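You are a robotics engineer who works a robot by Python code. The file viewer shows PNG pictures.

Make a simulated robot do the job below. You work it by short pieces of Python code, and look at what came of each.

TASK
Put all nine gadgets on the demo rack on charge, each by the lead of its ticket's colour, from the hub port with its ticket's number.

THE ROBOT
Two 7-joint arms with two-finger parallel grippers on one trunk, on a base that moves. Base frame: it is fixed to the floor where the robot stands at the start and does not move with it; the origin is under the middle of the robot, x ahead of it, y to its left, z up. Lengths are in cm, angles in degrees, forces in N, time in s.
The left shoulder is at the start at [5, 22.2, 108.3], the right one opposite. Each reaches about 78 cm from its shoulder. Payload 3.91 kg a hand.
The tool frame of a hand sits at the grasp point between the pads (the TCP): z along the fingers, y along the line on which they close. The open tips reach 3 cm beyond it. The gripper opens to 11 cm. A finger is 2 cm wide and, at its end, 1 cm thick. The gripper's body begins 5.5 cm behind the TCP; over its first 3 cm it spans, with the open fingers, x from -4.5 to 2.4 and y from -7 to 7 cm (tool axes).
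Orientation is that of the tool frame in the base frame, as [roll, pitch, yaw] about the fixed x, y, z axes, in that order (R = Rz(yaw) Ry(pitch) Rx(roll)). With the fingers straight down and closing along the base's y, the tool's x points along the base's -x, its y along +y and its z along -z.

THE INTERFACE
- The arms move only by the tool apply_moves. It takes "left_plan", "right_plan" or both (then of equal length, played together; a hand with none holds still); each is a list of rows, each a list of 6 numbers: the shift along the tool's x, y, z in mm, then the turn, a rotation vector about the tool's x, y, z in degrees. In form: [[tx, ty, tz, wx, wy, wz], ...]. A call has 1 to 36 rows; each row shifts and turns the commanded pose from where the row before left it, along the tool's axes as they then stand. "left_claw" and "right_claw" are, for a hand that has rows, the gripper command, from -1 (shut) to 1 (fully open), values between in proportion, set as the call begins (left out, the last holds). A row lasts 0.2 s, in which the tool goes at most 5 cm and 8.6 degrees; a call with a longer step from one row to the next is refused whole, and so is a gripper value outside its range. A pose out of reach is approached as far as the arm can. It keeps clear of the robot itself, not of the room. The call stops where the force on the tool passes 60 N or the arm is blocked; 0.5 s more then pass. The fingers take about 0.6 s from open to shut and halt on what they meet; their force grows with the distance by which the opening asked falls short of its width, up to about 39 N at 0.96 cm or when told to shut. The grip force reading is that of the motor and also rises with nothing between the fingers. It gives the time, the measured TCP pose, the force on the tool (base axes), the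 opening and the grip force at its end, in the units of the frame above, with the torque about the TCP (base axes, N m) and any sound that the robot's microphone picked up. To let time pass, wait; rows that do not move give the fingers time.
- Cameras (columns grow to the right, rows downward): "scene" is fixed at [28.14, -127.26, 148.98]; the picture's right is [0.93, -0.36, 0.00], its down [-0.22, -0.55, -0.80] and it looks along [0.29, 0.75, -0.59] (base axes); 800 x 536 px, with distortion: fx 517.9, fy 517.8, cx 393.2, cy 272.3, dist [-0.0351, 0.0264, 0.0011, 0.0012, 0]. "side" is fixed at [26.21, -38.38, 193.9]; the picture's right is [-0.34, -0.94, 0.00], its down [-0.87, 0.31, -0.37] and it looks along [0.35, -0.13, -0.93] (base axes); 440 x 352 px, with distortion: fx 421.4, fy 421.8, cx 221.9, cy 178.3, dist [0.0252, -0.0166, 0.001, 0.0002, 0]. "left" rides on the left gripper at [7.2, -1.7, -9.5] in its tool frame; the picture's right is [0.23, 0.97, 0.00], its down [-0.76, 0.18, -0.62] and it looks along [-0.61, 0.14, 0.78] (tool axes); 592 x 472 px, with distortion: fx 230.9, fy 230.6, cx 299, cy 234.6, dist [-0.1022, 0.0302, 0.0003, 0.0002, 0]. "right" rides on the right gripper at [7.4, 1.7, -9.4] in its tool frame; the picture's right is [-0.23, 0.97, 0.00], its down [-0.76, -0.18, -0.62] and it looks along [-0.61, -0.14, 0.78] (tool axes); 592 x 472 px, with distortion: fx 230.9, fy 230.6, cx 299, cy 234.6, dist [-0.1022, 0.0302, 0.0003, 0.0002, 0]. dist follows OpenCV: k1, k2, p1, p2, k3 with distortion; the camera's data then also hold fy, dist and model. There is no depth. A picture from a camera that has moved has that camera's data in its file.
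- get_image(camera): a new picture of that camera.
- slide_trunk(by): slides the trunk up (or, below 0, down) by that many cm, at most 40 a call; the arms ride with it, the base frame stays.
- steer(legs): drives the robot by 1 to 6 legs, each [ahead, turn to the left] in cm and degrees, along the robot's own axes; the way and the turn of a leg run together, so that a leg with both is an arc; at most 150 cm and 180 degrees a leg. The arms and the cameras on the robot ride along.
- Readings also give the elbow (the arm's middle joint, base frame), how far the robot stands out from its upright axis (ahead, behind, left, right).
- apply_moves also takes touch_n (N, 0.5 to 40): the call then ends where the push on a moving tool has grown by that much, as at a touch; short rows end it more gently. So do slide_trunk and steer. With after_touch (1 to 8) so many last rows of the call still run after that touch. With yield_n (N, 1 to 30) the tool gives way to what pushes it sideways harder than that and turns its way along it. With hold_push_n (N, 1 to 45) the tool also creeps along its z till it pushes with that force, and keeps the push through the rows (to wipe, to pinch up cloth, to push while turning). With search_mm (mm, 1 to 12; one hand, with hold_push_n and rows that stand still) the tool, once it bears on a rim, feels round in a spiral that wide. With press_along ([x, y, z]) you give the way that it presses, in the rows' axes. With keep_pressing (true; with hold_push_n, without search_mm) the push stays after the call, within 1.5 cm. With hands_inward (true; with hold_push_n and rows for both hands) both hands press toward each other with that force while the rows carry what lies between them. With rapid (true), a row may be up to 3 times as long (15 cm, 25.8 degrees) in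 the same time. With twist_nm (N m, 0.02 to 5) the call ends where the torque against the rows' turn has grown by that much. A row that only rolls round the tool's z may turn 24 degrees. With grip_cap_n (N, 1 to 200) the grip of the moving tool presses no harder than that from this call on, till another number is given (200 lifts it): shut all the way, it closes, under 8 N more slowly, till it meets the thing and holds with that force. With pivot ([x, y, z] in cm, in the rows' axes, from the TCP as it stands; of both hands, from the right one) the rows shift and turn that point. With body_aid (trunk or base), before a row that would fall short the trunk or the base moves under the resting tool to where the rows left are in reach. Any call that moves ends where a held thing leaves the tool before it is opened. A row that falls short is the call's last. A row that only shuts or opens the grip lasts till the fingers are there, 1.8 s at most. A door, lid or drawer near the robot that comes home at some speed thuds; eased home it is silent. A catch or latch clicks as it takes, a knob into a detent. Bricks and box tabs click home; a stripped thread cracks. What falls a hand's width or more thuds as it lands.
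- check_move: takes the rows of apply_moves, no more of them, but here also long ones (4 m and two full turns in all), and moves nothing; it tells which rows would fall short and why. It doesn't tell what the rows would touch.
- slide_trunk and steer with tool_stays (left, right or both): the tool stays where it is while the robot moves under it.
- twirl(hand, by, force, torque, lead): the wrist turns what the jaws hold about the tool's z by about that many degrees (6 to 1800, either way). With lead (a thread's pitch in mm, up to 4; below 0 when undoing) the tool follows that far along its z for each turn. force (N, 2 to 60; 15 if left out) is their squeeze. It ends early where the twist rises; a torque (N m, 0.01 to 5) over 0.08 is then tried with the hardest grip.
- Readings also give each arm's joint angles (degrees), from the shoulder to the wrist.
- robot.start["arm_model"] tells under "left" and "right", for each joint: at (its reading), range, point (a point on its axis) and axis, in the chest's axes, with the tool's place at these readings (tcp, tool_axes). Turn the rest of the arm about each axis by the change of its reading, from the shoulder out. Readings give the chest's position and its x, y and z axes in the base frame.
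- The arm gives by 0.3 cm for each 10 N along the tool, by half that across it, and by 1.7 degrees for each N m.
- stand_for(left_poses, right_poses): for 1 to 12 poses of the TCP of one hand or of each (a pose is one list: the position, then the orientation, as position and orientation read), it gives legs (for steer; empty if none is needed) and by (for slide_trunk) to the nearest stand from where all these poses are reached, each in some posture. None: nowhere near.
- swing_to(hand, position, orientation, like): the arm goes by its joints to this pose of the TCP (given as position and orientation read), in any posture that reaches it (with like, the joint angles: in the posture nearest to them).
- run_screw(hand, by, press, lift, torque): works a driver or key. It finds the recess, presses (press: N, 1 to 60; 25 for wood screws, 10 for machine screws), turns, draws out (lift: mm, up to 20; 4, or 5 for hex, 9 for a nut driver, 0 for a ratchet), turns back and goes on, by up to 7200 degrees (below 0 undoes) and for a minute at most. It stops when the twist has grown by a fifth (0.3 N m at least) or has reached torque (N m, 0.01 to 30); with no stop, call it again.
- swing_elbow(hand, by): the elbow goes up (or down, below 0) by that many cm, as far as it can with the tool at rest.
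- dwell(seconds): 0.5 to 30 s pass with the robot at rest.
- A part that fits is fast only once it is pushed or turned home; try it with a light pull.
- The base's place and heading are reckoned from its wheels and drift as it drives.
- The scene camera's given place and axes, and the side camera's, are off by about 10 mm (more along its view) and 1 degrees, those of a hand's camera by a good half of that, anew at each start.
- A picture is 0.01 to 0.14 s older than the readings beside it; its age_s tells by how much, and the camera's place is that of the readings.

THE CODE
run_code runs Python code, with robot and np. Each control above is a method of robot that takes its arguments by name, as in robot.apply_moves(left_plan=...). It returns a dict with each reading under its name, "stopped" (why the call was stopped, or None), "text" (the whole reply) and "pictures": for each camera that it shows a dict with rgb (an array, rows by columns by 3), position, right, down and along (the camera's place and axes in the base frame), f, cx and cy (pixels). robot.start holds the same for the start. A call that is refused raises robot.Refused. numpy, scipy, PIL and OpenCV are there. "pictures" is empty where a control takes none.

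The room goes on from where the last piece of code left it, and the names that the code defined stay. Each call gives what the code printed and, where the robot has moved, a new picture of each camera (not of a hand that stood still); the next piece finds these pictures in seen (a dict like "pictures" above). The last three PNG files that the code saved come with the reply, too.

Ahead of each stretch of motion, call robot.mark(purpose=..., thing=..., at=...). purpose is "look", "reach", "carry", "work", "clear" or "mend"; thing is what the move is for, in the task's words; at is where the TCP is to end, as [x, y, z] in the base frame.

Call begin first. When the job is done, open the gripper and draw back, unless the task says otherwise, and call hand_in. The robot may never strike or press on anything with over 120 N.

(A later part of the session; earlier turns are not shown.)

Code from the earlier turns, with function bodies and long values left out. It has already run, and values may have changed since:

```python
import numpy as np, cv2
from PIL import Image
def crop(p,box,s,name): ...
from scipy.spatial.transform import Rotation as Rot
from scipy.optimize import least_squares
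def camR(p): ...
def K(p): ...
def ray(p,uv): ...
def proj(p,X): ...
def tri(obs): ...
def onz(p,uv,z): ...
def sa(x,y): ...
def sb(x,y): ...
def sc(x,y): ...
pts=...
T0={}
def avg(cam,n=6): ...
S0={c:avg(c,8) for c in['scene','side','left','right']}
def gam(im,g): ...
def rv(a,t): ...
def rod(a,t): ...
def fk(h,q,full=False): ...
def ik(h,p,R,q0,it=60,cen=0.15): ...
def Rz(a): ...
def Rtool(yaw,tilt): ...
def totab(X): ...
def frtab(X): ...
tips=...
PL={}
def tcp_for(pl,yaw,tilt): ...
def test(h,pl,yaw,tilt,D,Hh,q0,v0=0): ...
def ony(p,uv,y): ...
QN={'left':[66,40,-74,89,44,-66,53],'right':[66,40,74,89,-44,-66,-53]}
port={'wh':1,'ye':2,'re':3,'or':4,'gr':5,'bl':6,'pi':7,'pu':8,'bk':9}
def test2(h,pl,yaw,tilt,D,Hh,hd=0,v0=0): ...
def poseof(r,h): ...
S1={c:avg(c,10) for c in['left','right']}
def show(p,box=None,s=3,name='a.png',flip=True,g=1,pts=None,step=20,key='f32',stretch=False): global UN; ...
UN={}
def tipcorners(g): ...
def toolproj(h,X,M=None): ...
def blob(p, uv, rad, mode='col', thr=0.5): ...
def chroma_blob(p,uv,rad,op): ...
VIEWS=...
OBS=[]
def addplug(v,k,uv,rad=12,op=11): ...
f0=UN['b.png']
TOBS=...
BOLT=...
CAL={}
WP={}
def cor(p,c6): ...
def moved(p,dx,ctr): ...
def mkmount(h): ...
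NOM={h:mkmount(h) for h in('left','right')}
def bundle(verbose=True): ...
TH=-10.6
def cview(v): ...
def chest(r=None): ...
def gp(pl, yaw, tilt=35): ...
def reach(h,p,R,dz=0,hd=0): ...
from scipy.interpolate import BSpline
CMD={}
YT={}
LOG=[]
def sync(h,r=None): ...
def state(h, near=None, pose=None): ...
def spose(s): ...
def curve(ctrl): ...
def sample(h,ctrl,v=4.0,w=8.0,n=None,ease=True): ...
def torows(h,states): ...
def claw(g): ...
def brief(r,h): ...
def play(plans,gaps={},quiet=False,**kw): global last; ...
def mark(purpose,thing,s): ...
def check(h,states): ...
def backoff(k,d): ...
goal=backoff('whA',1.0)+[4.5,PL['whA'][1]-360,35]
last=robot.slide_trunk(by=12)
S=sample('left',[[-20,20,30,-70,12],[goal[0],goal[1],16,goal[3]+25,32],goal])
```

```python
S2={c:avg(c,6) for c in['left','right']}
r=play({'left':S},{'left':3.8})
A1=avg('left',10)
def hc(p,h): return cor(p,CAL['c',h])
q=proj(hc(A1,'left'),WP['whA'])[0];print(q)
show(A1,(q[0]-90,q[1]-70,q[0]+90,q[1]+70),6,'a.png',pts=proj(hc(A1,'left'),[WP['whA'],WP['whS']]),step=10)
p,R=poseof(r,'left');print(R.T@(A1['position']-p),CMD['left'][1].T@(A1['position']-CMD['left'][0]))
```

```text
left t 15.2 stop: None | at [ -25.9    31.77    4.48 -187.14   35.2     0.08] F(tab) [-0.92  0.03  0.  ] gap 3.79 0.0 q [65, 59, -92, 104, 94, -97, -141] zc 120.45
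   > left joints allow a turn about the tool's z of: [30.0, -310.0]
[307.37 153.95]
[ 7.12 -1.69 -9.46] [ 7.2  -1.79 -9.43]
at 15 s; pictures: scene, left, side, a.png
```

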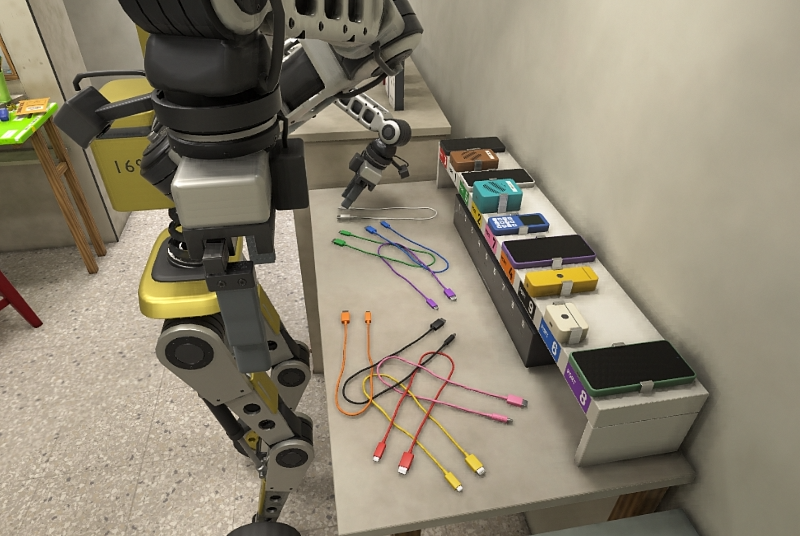

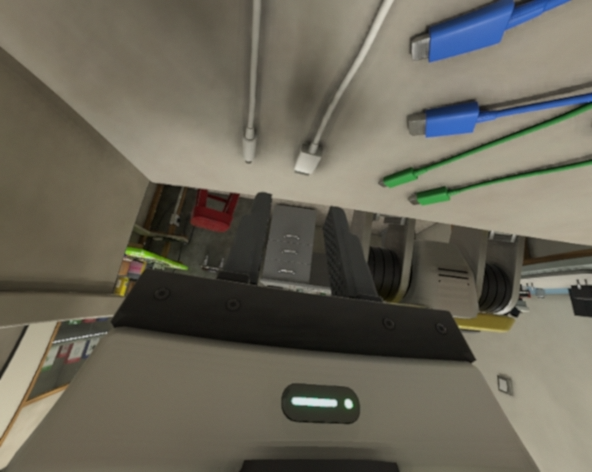

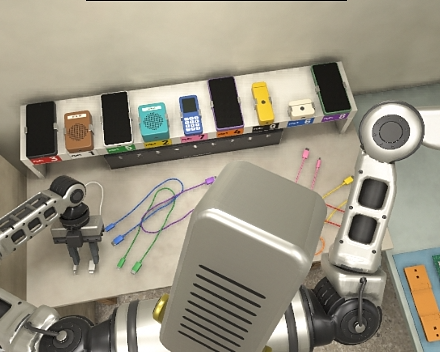

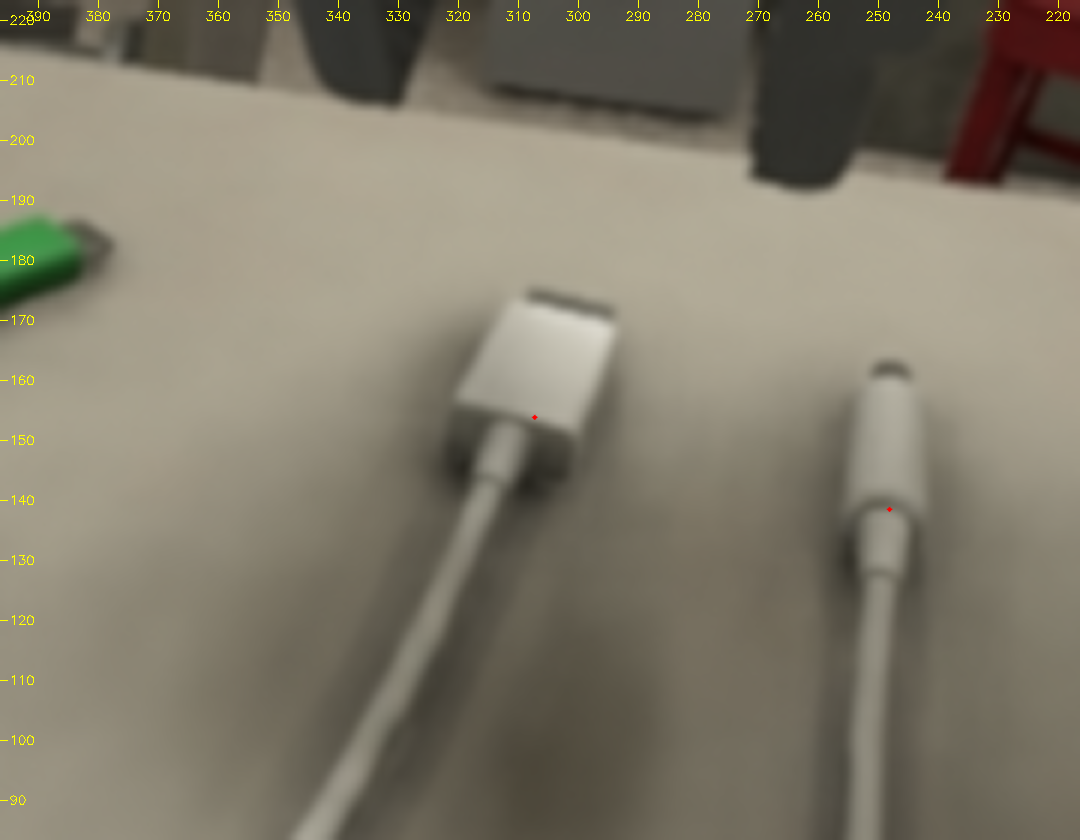

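```python
def wp(p,O,ex,ey,xr,yr,s=40,g=1,stretch=None,key='f32',grid=1):
    # picture of the plane O+x*ex+y*ey (base frame); x to the right, y up
    xs=np.arange(xr[0],xr[1],1/s);ys=np.arange(yr[1],yr[0],-1/s);X,Y=np.meshgrid(xs,ys)
    P=np.array(O)+X.reshape(-1,1)*np.array(ex)+Y.reshape(-1,1)*np.array(ey);uv=proj(p,P).astype(np.float32).reshape(*X.shape,2)
    dep=((P-p['position'])@p['along']).reshape(X.shape);rr=np.linalg.norm(P-p['position'],axis=1).reshape(X.shape);uv[dep<.42*rr]=-99
    c=cv2.remap(p.get(key,p['rgb']).astype(np.float32),uv[...,0],uv[...,1],cv2.INTER_CUBIC)
    if stretch: lo,hi=np.percentile(c,stretch);c=(c-lo)/(hi-lo)*255
    c=np.ascontiguousarray((255*(c.clip(0,255)/255)**g).astype(np.uint8))
    if grid:
        for x in np.arange(np.ceil(xr[0]/grid)*grid,xr[1],grid):
            i=int(round((x-xr[0])*s));cv2.line(c,(i,0),(i,6),(255,255,0),1);cv2.putText(c,'%g'%x,(i-9,18),0,.4,(255,255,0),1)
        for y in np.arange(np.ceil(yr[0]/grid)*grid,yr[1],grid):
            i=int(round((yr[1]-y)*s));cv2.line(c,(0,i),(6,i),(255,255,0),1);cv2.putText(c,'%g'%y,(8,i+4),0,.4,(255,255,0),1)
    return c
def save(n,c): Image.fromarray(c).save(n)
def plugview(p,pos,yaw,z,xr=(-2,2),yr=(-3,3),s=60,**k):
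    R=Rz(TH+yaw);return wp(p,frtab([pos[0],pos[1],z]),-R[:,1],R[:,0],xr,yr,s,**k)
show(A1,(370,0,560,220),5,'a.png',step=10,g=.8,pts=proj(hc(A1,'left'),[WP[k] for k in('blA','blS','grA','grS')]))
c=hc(A1,'left')
save('b.png',np.hstack([plugview(c,PL[k][0],PL[k][1],z,s=50,g=.8) for k,z in(('whA',.9),('whS',.7),('blA',.9),('blS',.7),('grA',.9),('grS',.7))]))
```

```text
at 15 s; pictures: a.png, b.png
```

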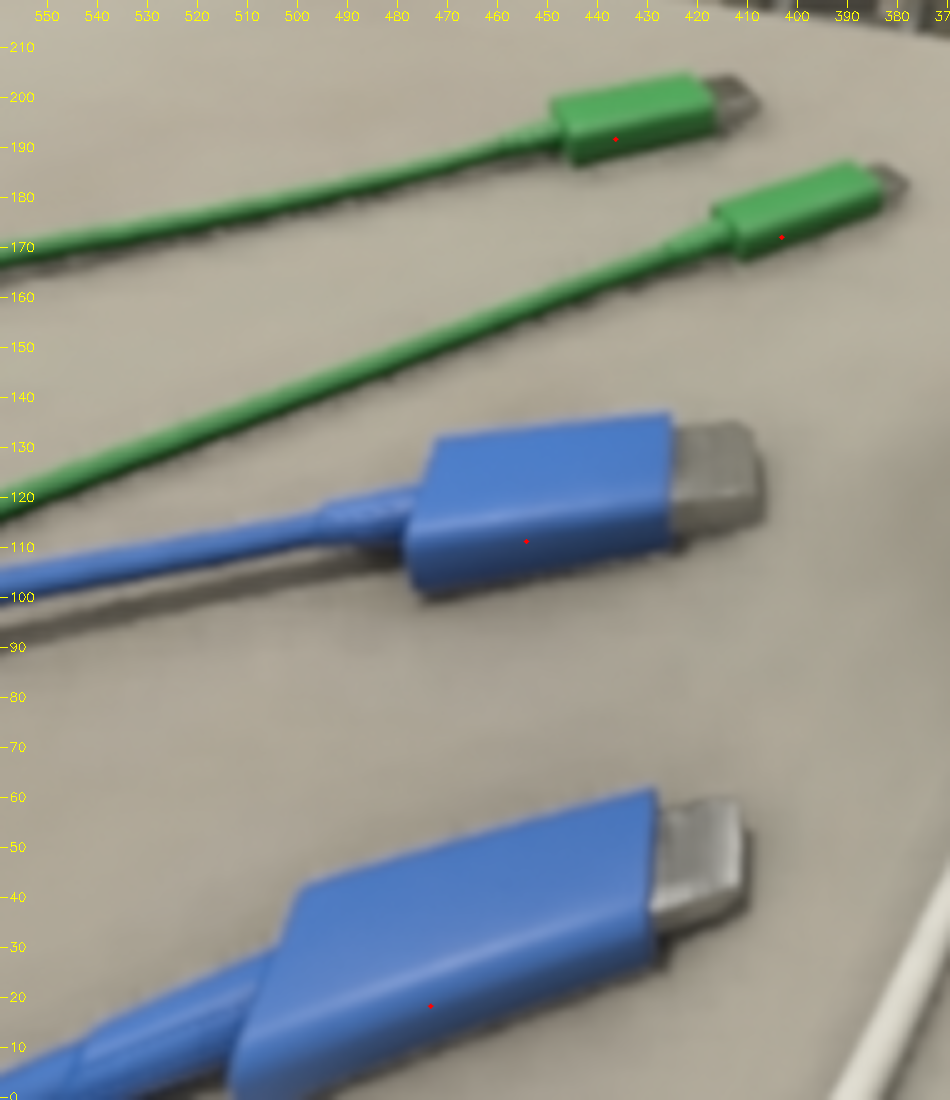

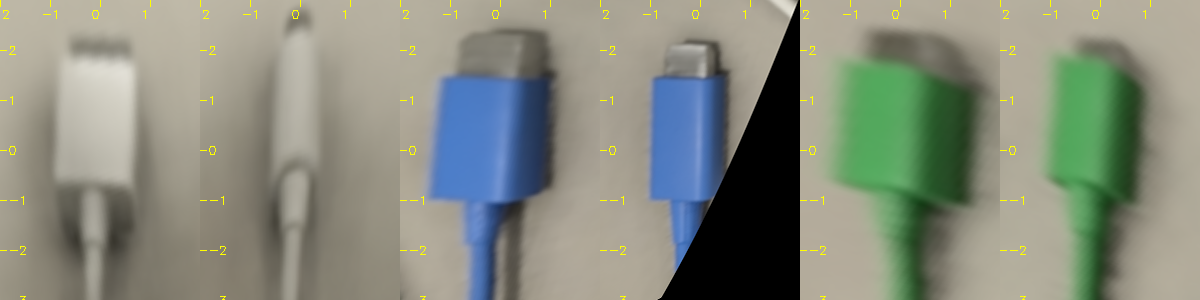

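```python
VIEWS['L3']=dict(p=A1,cam='left',st=1)
for k,q in dict(whA=(306.7,158.7),whS=(248.5,145.7),blA=(450.5,118),blS=(467,28.5),grA=(432,195.5),grS=(399.5,177)).items(): OBS.append(('L3',k,np.array(q),1.0))
OBS.append(('L3','tabFL',np.array([152,181.]),1.0))
TOBS+=[('left',[1,1.895,3],(329.5,205.5),.6),('left',[1,-1.895,3],(271,193.3),.6)]
s=bundle()
for k in('whA','whS','blA','blS','grA','grS','n1','n5','n9','hubBL','hubBR','tabFL'):print(k,totab(WP[k]))
print(CAL['v','L3'])
c=hc(A1,'left')
save('b.png',np.hstack([plugview(c,totab(WP[k]),PL[k][1],totab(WP[k])[2]+z,s=70,g=.8) for k,z in(('whA',.45),('blA',.45),('grA',.45))]))
```

```text
scene 0.32 []
side 0.34 []
L0 0.77 [('tabFL', array([0.2, 2.2]))]
R0 0.15 []
L1 0.31 []
R1 0.3 []
L3 0.57 []
fleft 1.03 [('[1, -1.895, 3]', array([1.6, 0.6]))]
fright 0.25 []
bleft 0.47 []
bright 0.56 []
('c', 'scene') [-0.83 -0.67  0.44 -0.67 -0.79 -0.51]
('c', 'side') [ 0.42  0.74  0.63 -0.37  0.74  0.29]
('c', 'left') [ 0.04 -0.28 -1.2   0.01  0.05  0.19]
('c', 'right') [ 0.48  0.77  1.76 -0.26  0.13  0.05]
('s', 0) [-0.41  0.41 -0.03]
('b', 0) [ 2.3  -6.29  2.47  4.52]
('f', 0) [0.94 2.99]
('z', 0) [80.37  0.  ]
whA [-27.13  31.74   0.62]
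whS [-26.4   36.06   0.63]
blA [-21.29  24.33   0.63]
blS [-17.39  26.44   0.49]
grA [-29.42  20.19   0.64]
grS [-27.63  24.16   0.53]
n1 [-0.31 20.76  7.03]
n5 [-0.25  0.05  7.02]
n9 [ -0.27 -20.85   7.03]
hubBL [-0.02 25.07 -0.14]
hubBR [ -0.06 -25.02   0.16]
tabFL [-35.89  48.84  -0.07]
[ 0.03 -0.05 -0.08 -0.06 -0.07  0.07]
at 15 s; pictures: b.png
```

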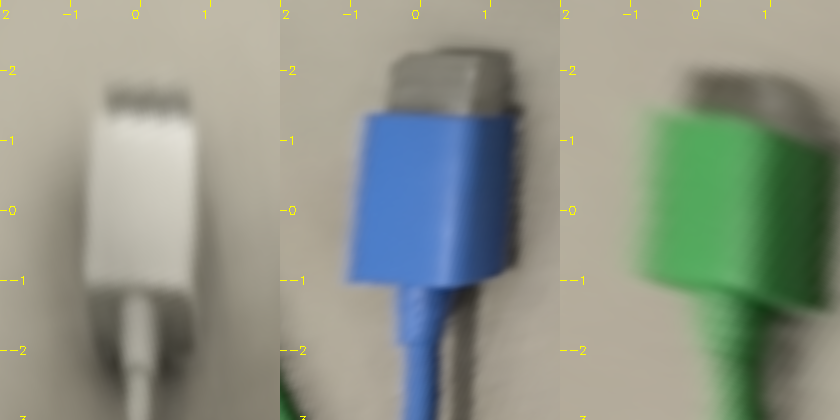

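```python
def fwd(y): return np.array([np.cos(np.radians(y)),np.sin(np.radians(y))])
y=-188.5;ctr=totab(WP['whA'])[:2]+0.1*fwd(y);g=ctr-0.62*fwd(y)
goal=[*g,0.2,y,35,0];mark('reach','white lead, hub plug',goal)
S=list(sample('left',[[*g,2.5,y,35],[*g,0.75,y,35]],v=1.2,ease=False))+[np.array([*g,z,y,35,0]) for z in np.arange(0.65,-0.31,-0.1)]
S.append(S[-1]+[0,0,.08,0,0,0])
r=play({'left':np.array(S)},touch_n=2.5,after_touch=1)
A2=avg('left',8);show(A2,(240,150,360,260),7,'a.png',step=10,g=.8)
```

```text
left t 19.2 stop: None | at [ -26.64   31.59    0.38 -188.64   34.9     0.08] F(tab) [ 0.73  0.44 -0.4 ] gap 3.79 0.1 q [62, 57, -96, 100, 90, -92, -143] zc 120.47
   > left joints allow a turn about the tool's z of: [20.0, -310.0]
   > a touch in row 12; it went on from row 15
at 19 s; pictures: scene, left, side, a.png
```

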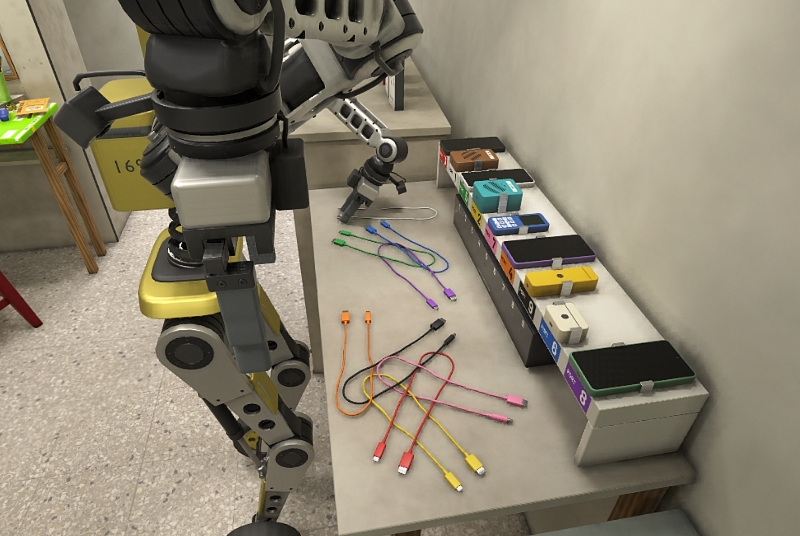

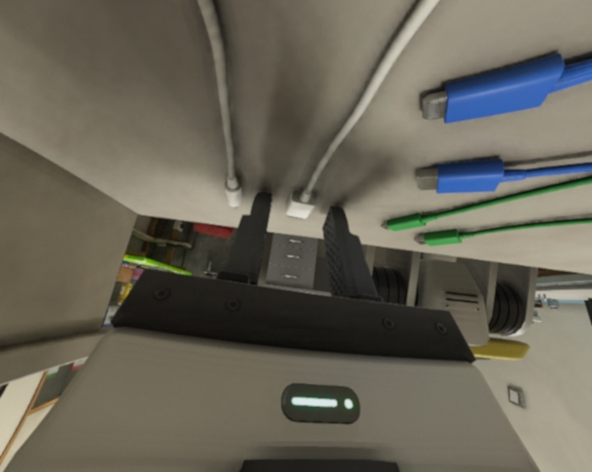

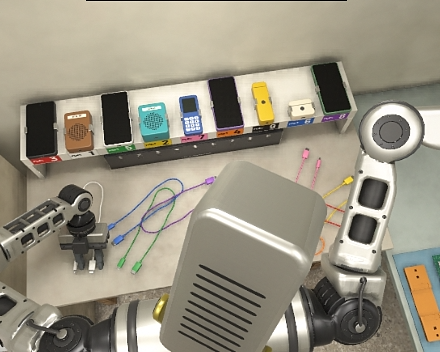

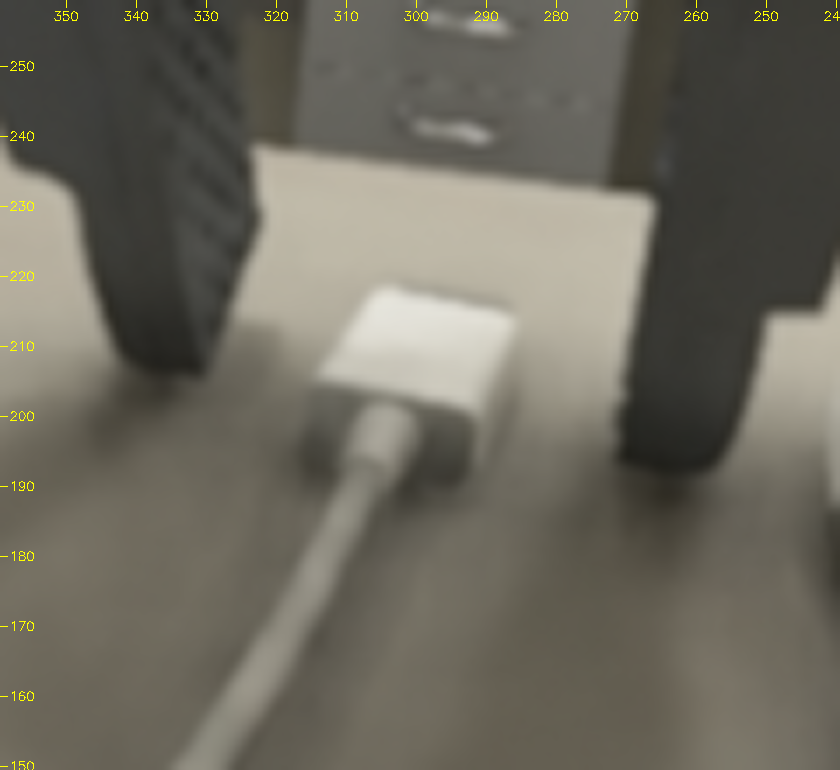

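```python
def campose(p,h):
    # tool pose from a hand picture's camera data
    Rc=Rot.from_matrix(camR(p).T).as_matrix();R=Rc@camR(NOM[h]);return np.array(p['position'])-R@NOM[h]['position'],R
def sync(h,r=None):
    r=r or last;p,R=poseof(r,h)
    if h in r.get('pictures',{}):
        p2,R2=campose(r['pictures'][h],h);p=(p+p2)/2
    CMD[h]=(p,R)
def play(plans,gaps={},quiet=False,**kw):
    global last
    N=len(next(iter(plans.values())))
    nch=-(-N//36);cuts=np.linspace(0,N,nch+1).round().astype(int)
    for a,b in zip(cuts,cuts[1:]):
        args={h+'_plan':torows(h,S[a:b]) for h,S in plans.items()}
        for h,g in gaps.items():args[h+'_claw']=claw(g)
        r=robot.apply_moves(**args,**kw);last=r;LOG.append(r)
        for h,S in plans.items():
            YT[h]=S[b-1][3];CMD[h]=spose(S[b-1]);pm,Rm=poseof(r,h)
            if r['stopped'] or 'a touch' in r['text'] or np.linalg.norm(pm-CMD[h][0])>.6 or Rot.from_matrix(Rm.T@CMD[h][1]).magnitude()>.03 or 'hold_push_n' in kw: sync(h);print('  (resync)')
            if not quiet or r['stopped']:brief(r,h)
        if r['stopped']:break
    return r
def brief(r,h):
    s=state(h,pose=poseof(r,h))
    print(h,'t',r['t'],'stop:',r['stopped'],'| at',s,'cam',state(h,pose=campose(r['pictures'][h],h))[:3] if h in r['pictures'] else '','F(tab)',Rz(-TH)@np.array(r[h+'_ft_force']),'gap',r[h+'_finger_gap'],r[h+'_finger_force'],'q',np.round(r[h+'_joint angles']).astype(int).tolist(),'zc',r['chest position'][2])
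    known=('t:','left_','right_','trunk travel','robot x','stands out','chest ','left joints allow','right joints allow')
    for l in r['text'].split('\n'):
        if l.strip() and not l.startswith(known):print('   >',l)
for r_ in LOG: brief(r_,'left')
sync('left');print(state('left'))
def tcam(p,h):
    # the picture with its calibrated camera in the tool frame
    c=cor(NOM[h],CAL['c',h]);q=dict(p);q.update({k:c[k] for k in('position','right','down','along')});return q
def gcam(p,h,tilt=35):
    # camera in the grip frame: origin at the lowest finger corner, x along the plug, y left, z up
    c=tcam(p,h);R=Rtool(0,tilt);c['position']=R@(c['position']-[1,0,3]);
    for k in('right','down','along'):c[k]=R@c[k]
    return c
c=gcam(A2,'left');print(c['position'])
for z in(.6,.7,.8):print(z,[onz(c,q,z) for q in[(305,218.7),(285.3,214),(314.5,205.3),(291,200)]])
def grip(h,g=0,**k):
    s=state(h);return play({h:np.array([s])},{h:g},**k)
r=grip('left')
A3=avg('left',8);show(A3,(240,150,360,260),7,'a.png',step=10,g=.8)
```

```text
left t 15.2 stop: None | at [ -25.9    31.77    4.48 -187.14   35.2     0.08] cam  F(tab) [-0.92  0.03  0.  ] gap 3.79 0.0 q [65, 59, -92, 104, 94, -97, -141] zc 120.45
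left t 19.2 stop: None | at [ -26.64   31.59    0.38 -188.64   34.9     0.08] cam  F(tab) [ 0.73  0.44 -0.4 ] gap 3.79 0.1 q [62, 57, -96, 100, 90, -92, -143] zc 120.47
   > a touch in row 12; it went on from row 15
[ -26.64   31.59    0.38 -188.64   34.9     0.08]
[-13.53  -1.88   6.63]
0.6 [array([1.85, 0.71, 0.6 ]), array([ 1.67, -0.76,  0.6 ]), array([-0.69,  0.77,  0.6 ]), array([-0.77, -0.73,  0.6 ])]
0.7 [array([1.6 , 0.67, 0.7 ]), array([ 1.42, -0.78,  0.7 ]), array([-0.9 ,  0.72,  0.7 ]), array([-0.99, -0.75,  0.7 ])]
0.8 [array([1.34, 0.63, 0.8 ]), array([ 1.16, -0.8 ,  0.8 ]), array([-1.11,  0.68,  0.8 ]), array([-1.2 , -0.77,  0.8 ])]
left t 19.8 stop: None | at [ -26.64   31.58    0.38 -188.64   34.9     0.08] cam  F(tab) [-0.33  0.65  0.  ] gap 1.49 39.3 q [62, 57, -96, 100, 90, -92, -143] zc 120.47
at 20 s; pictures: scene, left, side, a.png
```

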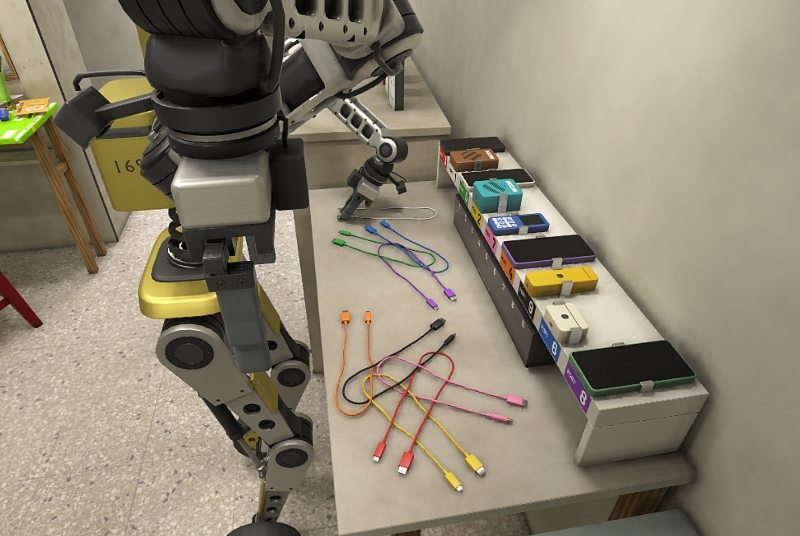

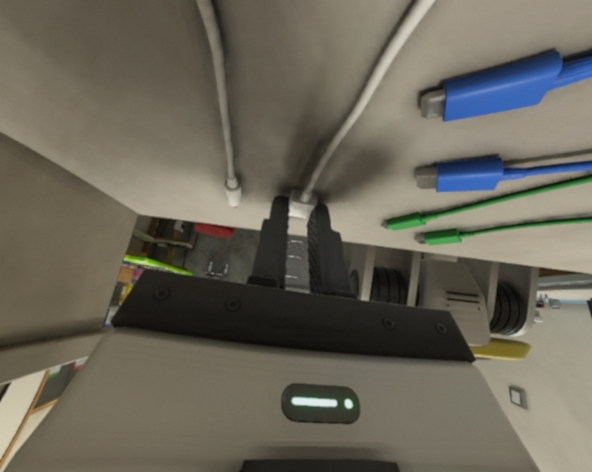

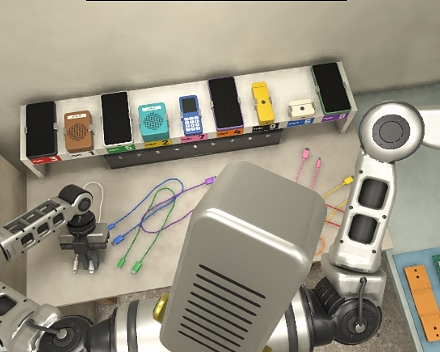

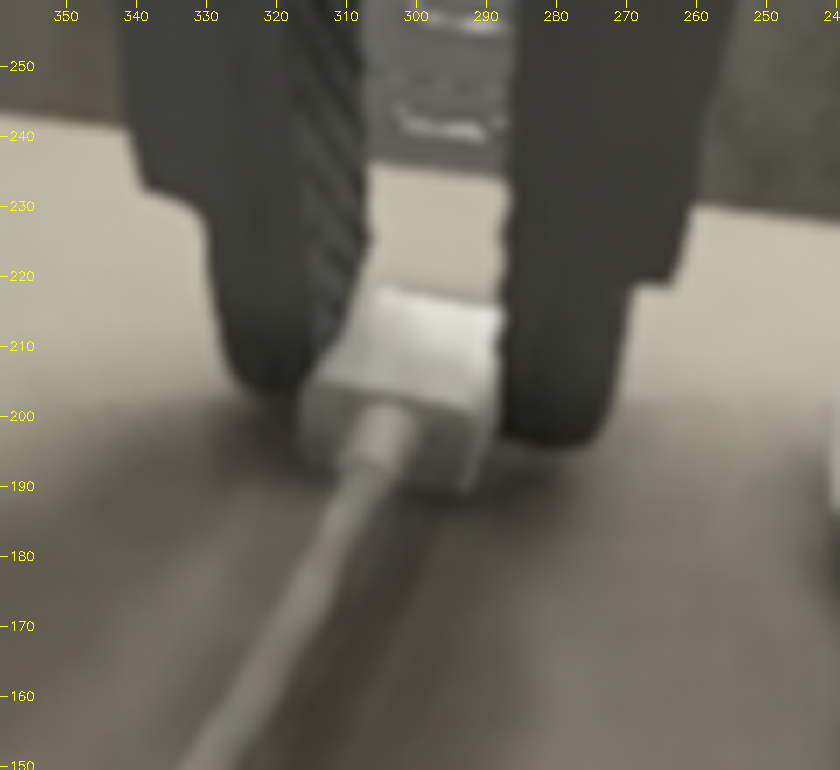

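```python
s0=state('left');goal=[-4.9,20.8,4.45,0,35,0]
S=sample('left',[s0+[0,0,5,0,0,0],[-24,25,10,-130,35],[-18,21,7,-10,35],[-10,20.8,4.45,0,35],goal],v=3.5,w=7.5);print(len(S))
mark('carry','white lead, hub plug to port 1',goal)
r=check('left',S)
if 'every row' in r['text']:
    r=play({'left':S})
    B1=avg('left',16);show(B1,(200,170,400,300),6,'a.png',step=10,stretch=[1,92],g=.8)
    print(state('left',pose=campose(B1,'left')))
```

```text
29
check: every row is in reach
left t 26.1 stop: None | at [-4.88 20.88  4.38  0.2  34.6   0.  ] cam  F(tab) [-0.3  -0.57 -0.2 ] gap 1.49 38.8 q [52, 47, -79, 109, 28, -68, 71] zc 120.42
[-4.79 20.83  4.51  0.21 34.79  0.  ]
at 26 s; pictures: scene, left, side, a.png
```

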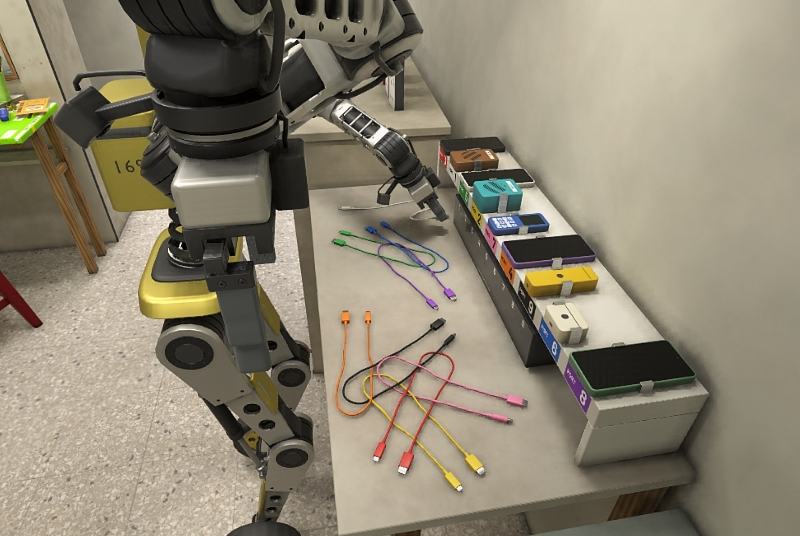

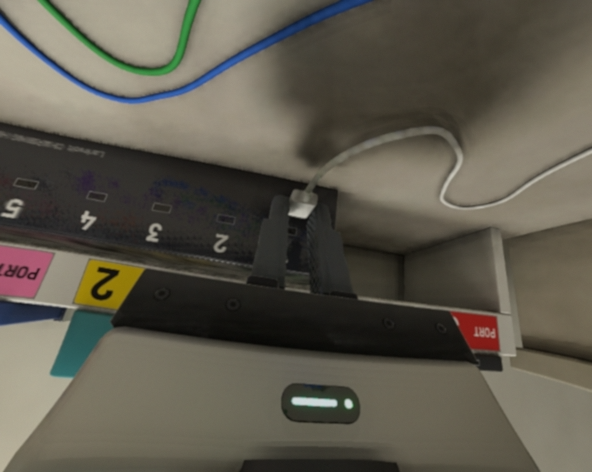

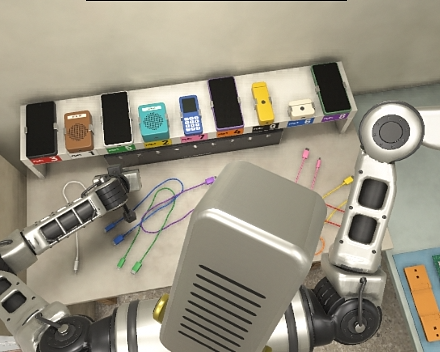

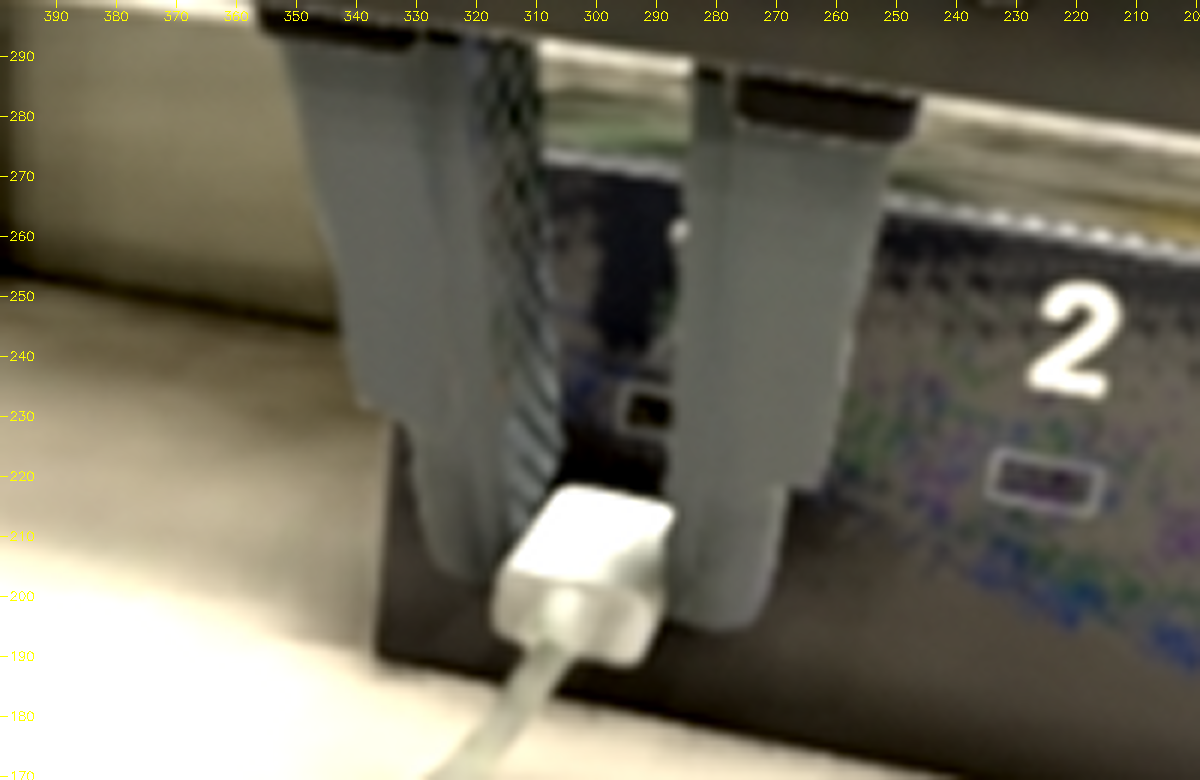

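```python
RT=Rz(TH)
def faceview(c,u,vr,zr,s=50,**k): return wp(c,frtab([u,0,0]),-RT[:,1],[0,0,1],(-vr[1],-vr[0]),zr,s,**k)
c=hc(B1,'left')
save('a.png',faceview(c,-0.15,(-3,27),(-1,14),50,stretch=[1,85],g=.8))
def onu(c,uv,u):
    o,d=ray(c,uv);o=totab(o);d=RT.T@d;return o+d*(u-o[0])/d[0]
print(onu(c,(336.5,189.7),-.15))
```

```text
[-0.15 24.6   0.6 ]
at 26 s; pictures: a.png
```

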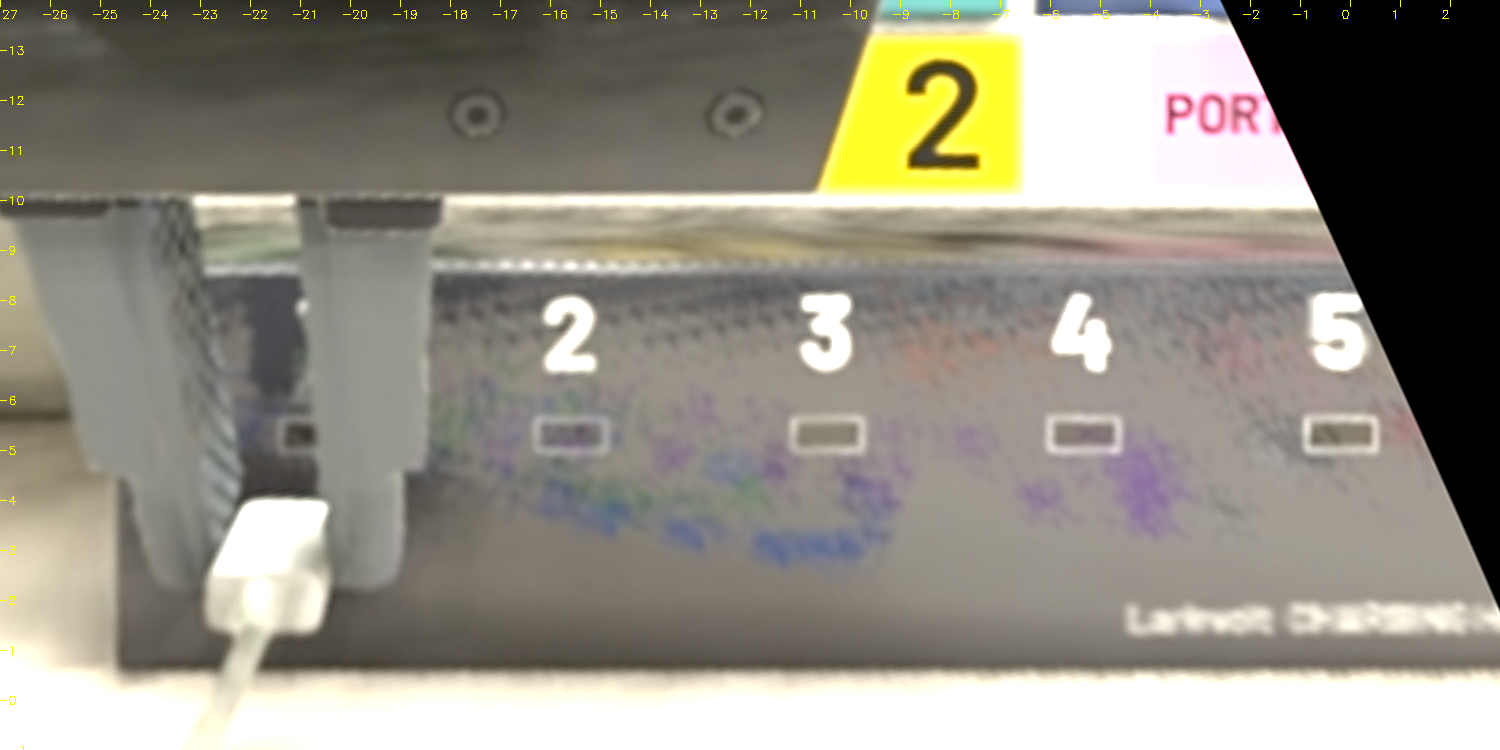

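```python
def gray(c): return c.astype(np.float32).mean(2)
def rect_raw(c,u,v0,z0,hw,hh,s=50):
    xs=np.arange(-hw*s,hw*s+1)/s;ys=np.arange(hh*s,-hh*s-1,-1)/s;X,Y=np.meshgrid(xs,ys)
    P=frtab([u,v0,z0])-X.reshape(-1,1)*RT[:,1]+Y.reshape(-1,1)*np.array([0,0,1.]);uv=proj(c,P).astype(np.float32).reshape(*X.shape,2)
    return cv2.remap(c['f32'],uv[...,0],uv[...,1],cv2.INTER_CUBIC),uv
def subpk(m):
    i,j=np.unravel_index(np.argmax(m),m.shape)
    if not(0<i<m.shape[0]-1 and 0<j<m.shape[1]-1):return i,j,0
    f=lambda a,b,c:(a-c)/(2*(a-2*b+c))
    return i+f(*m[i-1:i+2,j]),j+f(*m[i,j-1:j+2]),m[i,j]
TP=np.zeros((51,91),np.float32);cv2.rectangle(TP,(45-34,25-16),(45+34,25+16),1,3);TP=cv2.GaussianBlur(TP,(0,0),2.5)
def findport(c,n,u=0,z=5.2,v0=0):
    v=v0+(5-n)*5.2;im,uv=rect_raw(c,u,v,z,1.8,1.2)
    if uv[...,0].min()<-15 or uv[...,0].max()>606:return None
    g=gray(im);g=g-cv2.GaussianBlur(g,(0,0),12);m=cv2.matchTemplate(g,TP,cv2.TM_CCOEFF_NORMED);i,j,sc=subpk(m)
    pv=v-((j+45)/50-1.8);pz=z+1.2-(i+25)/50
    return proj(c,frtab([u,pv,pz]))[0],sc,pv,pz
c=hc(B1,'left')
for n in range(1,7):print(n,findport(c,n))
def section(W,H,r,n=5):
    o=[]
    for a0,sy,sz in((0,1,1),(90,-1,1),(180,-1,-1),(270,1,-1)):
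        for a in np.radians(np.linspace(a0,a0+90,n)):o.append([sy*(W/2-r)+r*np.cos(a),sz*(H/2-r)+r*np.sin(a)])
    return np.array(o)
def drawplug(img,un_inv,c,O,R,dim):
    L,W,H,r=dim;sec=section(W,H,r)
    for x,col in((0,(255,0,0)),(-L,(0,255,0))):
        P=O+np.c_[np.full(len(sec),x),sec]@R.T;q=np.array([un_inv(*a) for a in proj(c,P)])
        cv2.polylines(img,[(q*16).round().astype(np.int32)],True,col,1,cv2.LINE_AA,4)
def showplug(p,c,O,dim,R=np.eye(3),s=10,half=24,**k):
    q=proj(c,O+R@[-dim[0]/2,0,0])[0].round();box=(q[0]-half,q[1]-half,q[0]+half,q[1]+half)
    img=show(p,box,s,None,step=10,**k);H,W=img.shape[:2]
    drawplug(img,lambda u,v:(W-1-((u-box[0]+.5)*s-.5),H-1-((v-box[1]+.5)*s-.5)),c,np.array(O,float),R,dim);return img
DA=(2.45,1.6,.82,.2)
g=gcam(B1,'left')
save('a.png',np.hstack([showplug(B1,g,[x,0,z],DA,g=.9) for x,z in((1.55,.33),(1.7,.27))]))
```

```text
1 (array([288.25, 230.33]), np.float32(0.54947746), np.float64(20.77035926103592), np.float64(5.252120510935784))
2 (array([225.45, 218.98]), np.float32(0.8797464), np.float64(15.561147144660355), np.float64(5.252115225791932))
3 (array([161.16, 207.61]), np.float32(0.8908357), np.float64(10.383142458200455), np.float64(5.269017160534859))
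4 (array([ 96.41, 196.02]), np.float32(0.90258104), np.float64(5.214016454815865), np.float64(5.2719558376073845))
5 (array([ 25.78, 183.36]), np.float32(0.9115851), np.float64(0.03282128632068648), np.float64(5.275491960644723))
6 None
at 26 s; pictures: a.png
```

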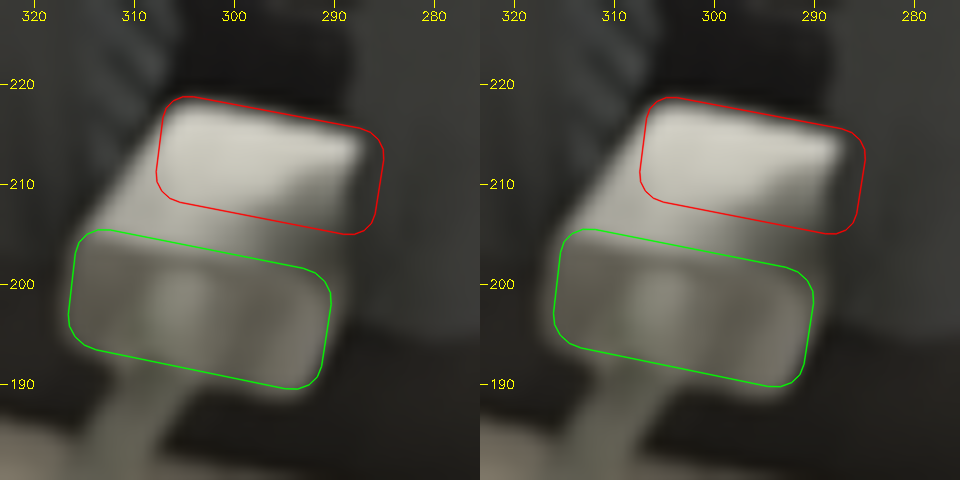

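```python
s0=state('left');aim=s0+[0,-.06,.43,0,0,0]
du=[.4,1.0,1.5,1.8]+list(np.arange(1.95,3.45,.12))
S=np.array([aim+[d,0,0,0,0,0] for d in du]);S[0,1:3]=(s0[1:3]*.3+aim[1:3]*.7)
mark('work','white lead, hub plug into port 1',aim+[3.2,0,0,0,0,0])
r=play({'left':S},touch_n=5)
B2=avg('left',16);print(state('left',pose=campose(B2,'left')))
c=hc(B2,'left')
for n in range(2,5):print(n,findport(c,n,.05))
g=gcam(B2,'left')
save('a.png',np.hstack([showplug(B2,g,[1.62,0,.3],DA,g=.7),show(B2,(255,165,351,261),5,None,step=10,stretch=[1,92])]))
```

```text
(resync)
left t 29.8 stop: stopped in row 14 (left hand): the force on the tool changed by as much as was asked; the commanded pose now lies on the row's line, as far along as the tool got | at [-2.31 20.76  4.93 -0.06 34.4  -0.08] cam  F(tab) [-0.98 -0.18 -0.6 ] gap 1.49 39.1 q [54, 45, -78, 104, 31, -67, 67] zc 120.42
   > stopped in row 14 (left hand): the force on the tool changed by as much as was asked; the commanded pose now lies on the row's line, as far along as the tool got
[-2.25 20.87  4.91  0.2  34.46 -0.13]
2 (array([223.17, 201.44]), np.float32(0.8849238), np.float64(15.602968512177469), np.float64(5.181500628292561))
3 (array([150.19, 188.01]), np.float32(0.9042458), np.float64(10.401875098347665), np.float64(5.191199169754983))
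4 (array([ 75.72, 174.51]), np.float32(0.8929086), np.float64(5.201190065592527), np.float64(5.208823341131211))
at 30 s; pictures: scene, left, side, a.png
```

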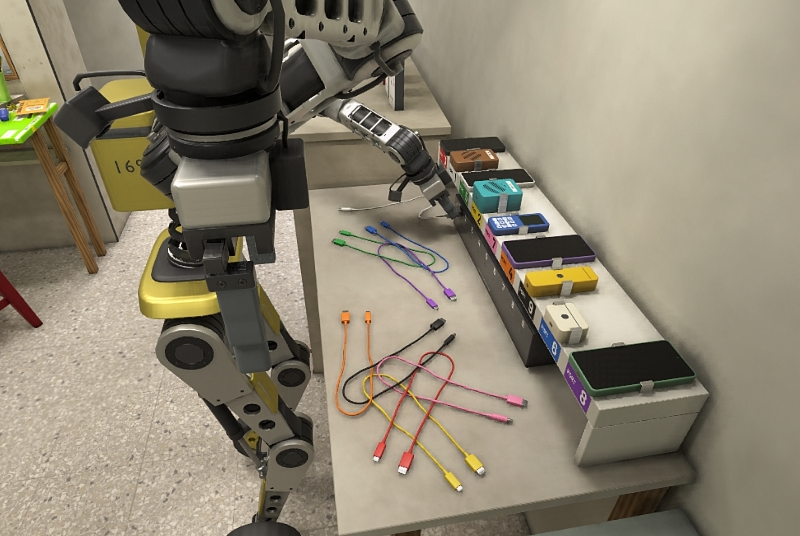

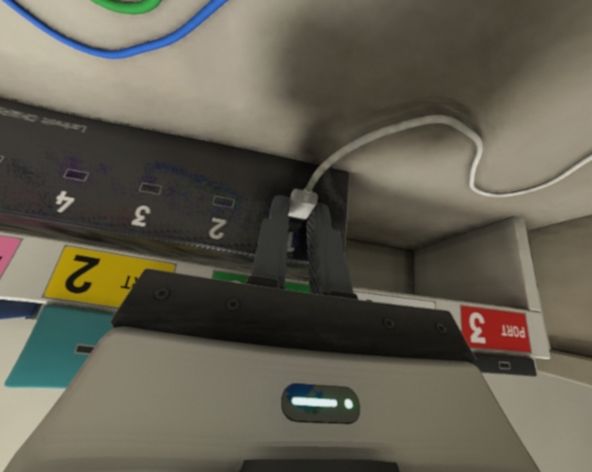

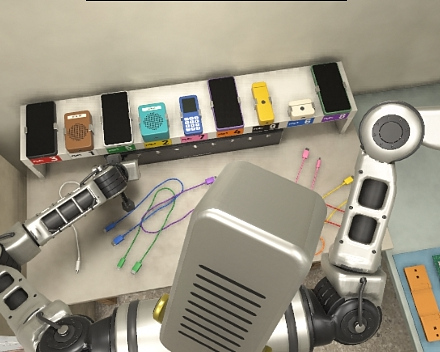

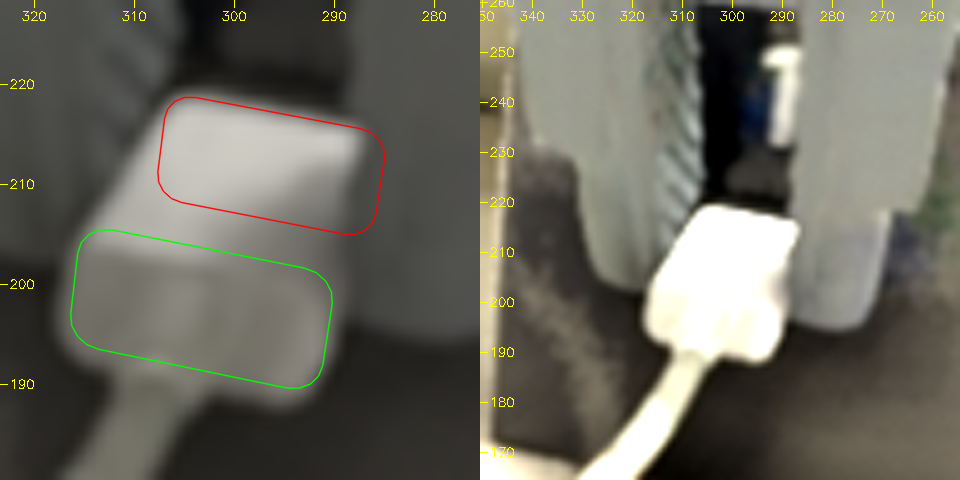

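```python
def push(h,f,search=None,n=3,yaw=0,**k):
    s=state(h);d=CMD[h][1].T@(Rz(TH+yaw)@np.array([1.,0,0]))
    if search:k['search_mm']=search
    return play({h:np.array([s]*n)},hold_push_n=f,press_along=[float(x) for x in d],**k)
r=push('left',16,3)
def look(h,O,dim,ns=(),u=.05):
    B=avg(h,12);print('cam state',state(h,pose=campose(B,h)));c=hc(B,h)
    for n in ns:print(n,findport(c,n,u))
    g=gcam(B,h);q=proj(g,O)[0].round()
    save('a.png',np.hstack([showplug(B,g,O,dim,g=.7),show(B,(q[0]-48,q[1]-48,q[0]+48,q[1]+48),5,None,step=10,stretch=[1,97],g=.8)]));return B
B3=look('left',[1.62,0,.3],DA,(2,3,4))
sc_=avg('scene',4);show(sc_,(410,180,490,250),10,'b.png',flip=False,g=.7,step=10)
```

```text
(resync)
left t 40.5 stop: stopped in row 3 (left hand): it sank and bears again, or is held from two sides; the commanded pose is now the measured one | at [-1.84 20.74  4.74 -0.15 30.2  -0.78] cam  F(tab) [ 0.29  0.06 -0.2 ] gap 1.49 39.3 q [55, 43, -76, 100, 38, -68, 62] zc 120.41
   > the left tool went since the first touch: [0.58, -0.15, -0.03]
   > stopped in row 3 (left hand): it sank and bears again, or is held from two sides; the commanded pose is now the measured one
cam state [-1.79 20.86  4.95 -0.23 30.25 -0.78]
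2 (array([223.36, 201.48]), np.float32(0.8798201), np.float64(15.69959791623056), np.float64(5.332663103938103))
3 (array([149.01, 187.1 ]), np.float32(0.870754), np.float64(10.512742596268655), np.float64(5.330537681579591))
4 (array([ 73.73, 172.75]), np.float32(0.9107392), np.float64(5.336502705514431), np.float64(5.3372594246268275))
at 41 s; pictures: scene, left, side, a.png, b.png
```

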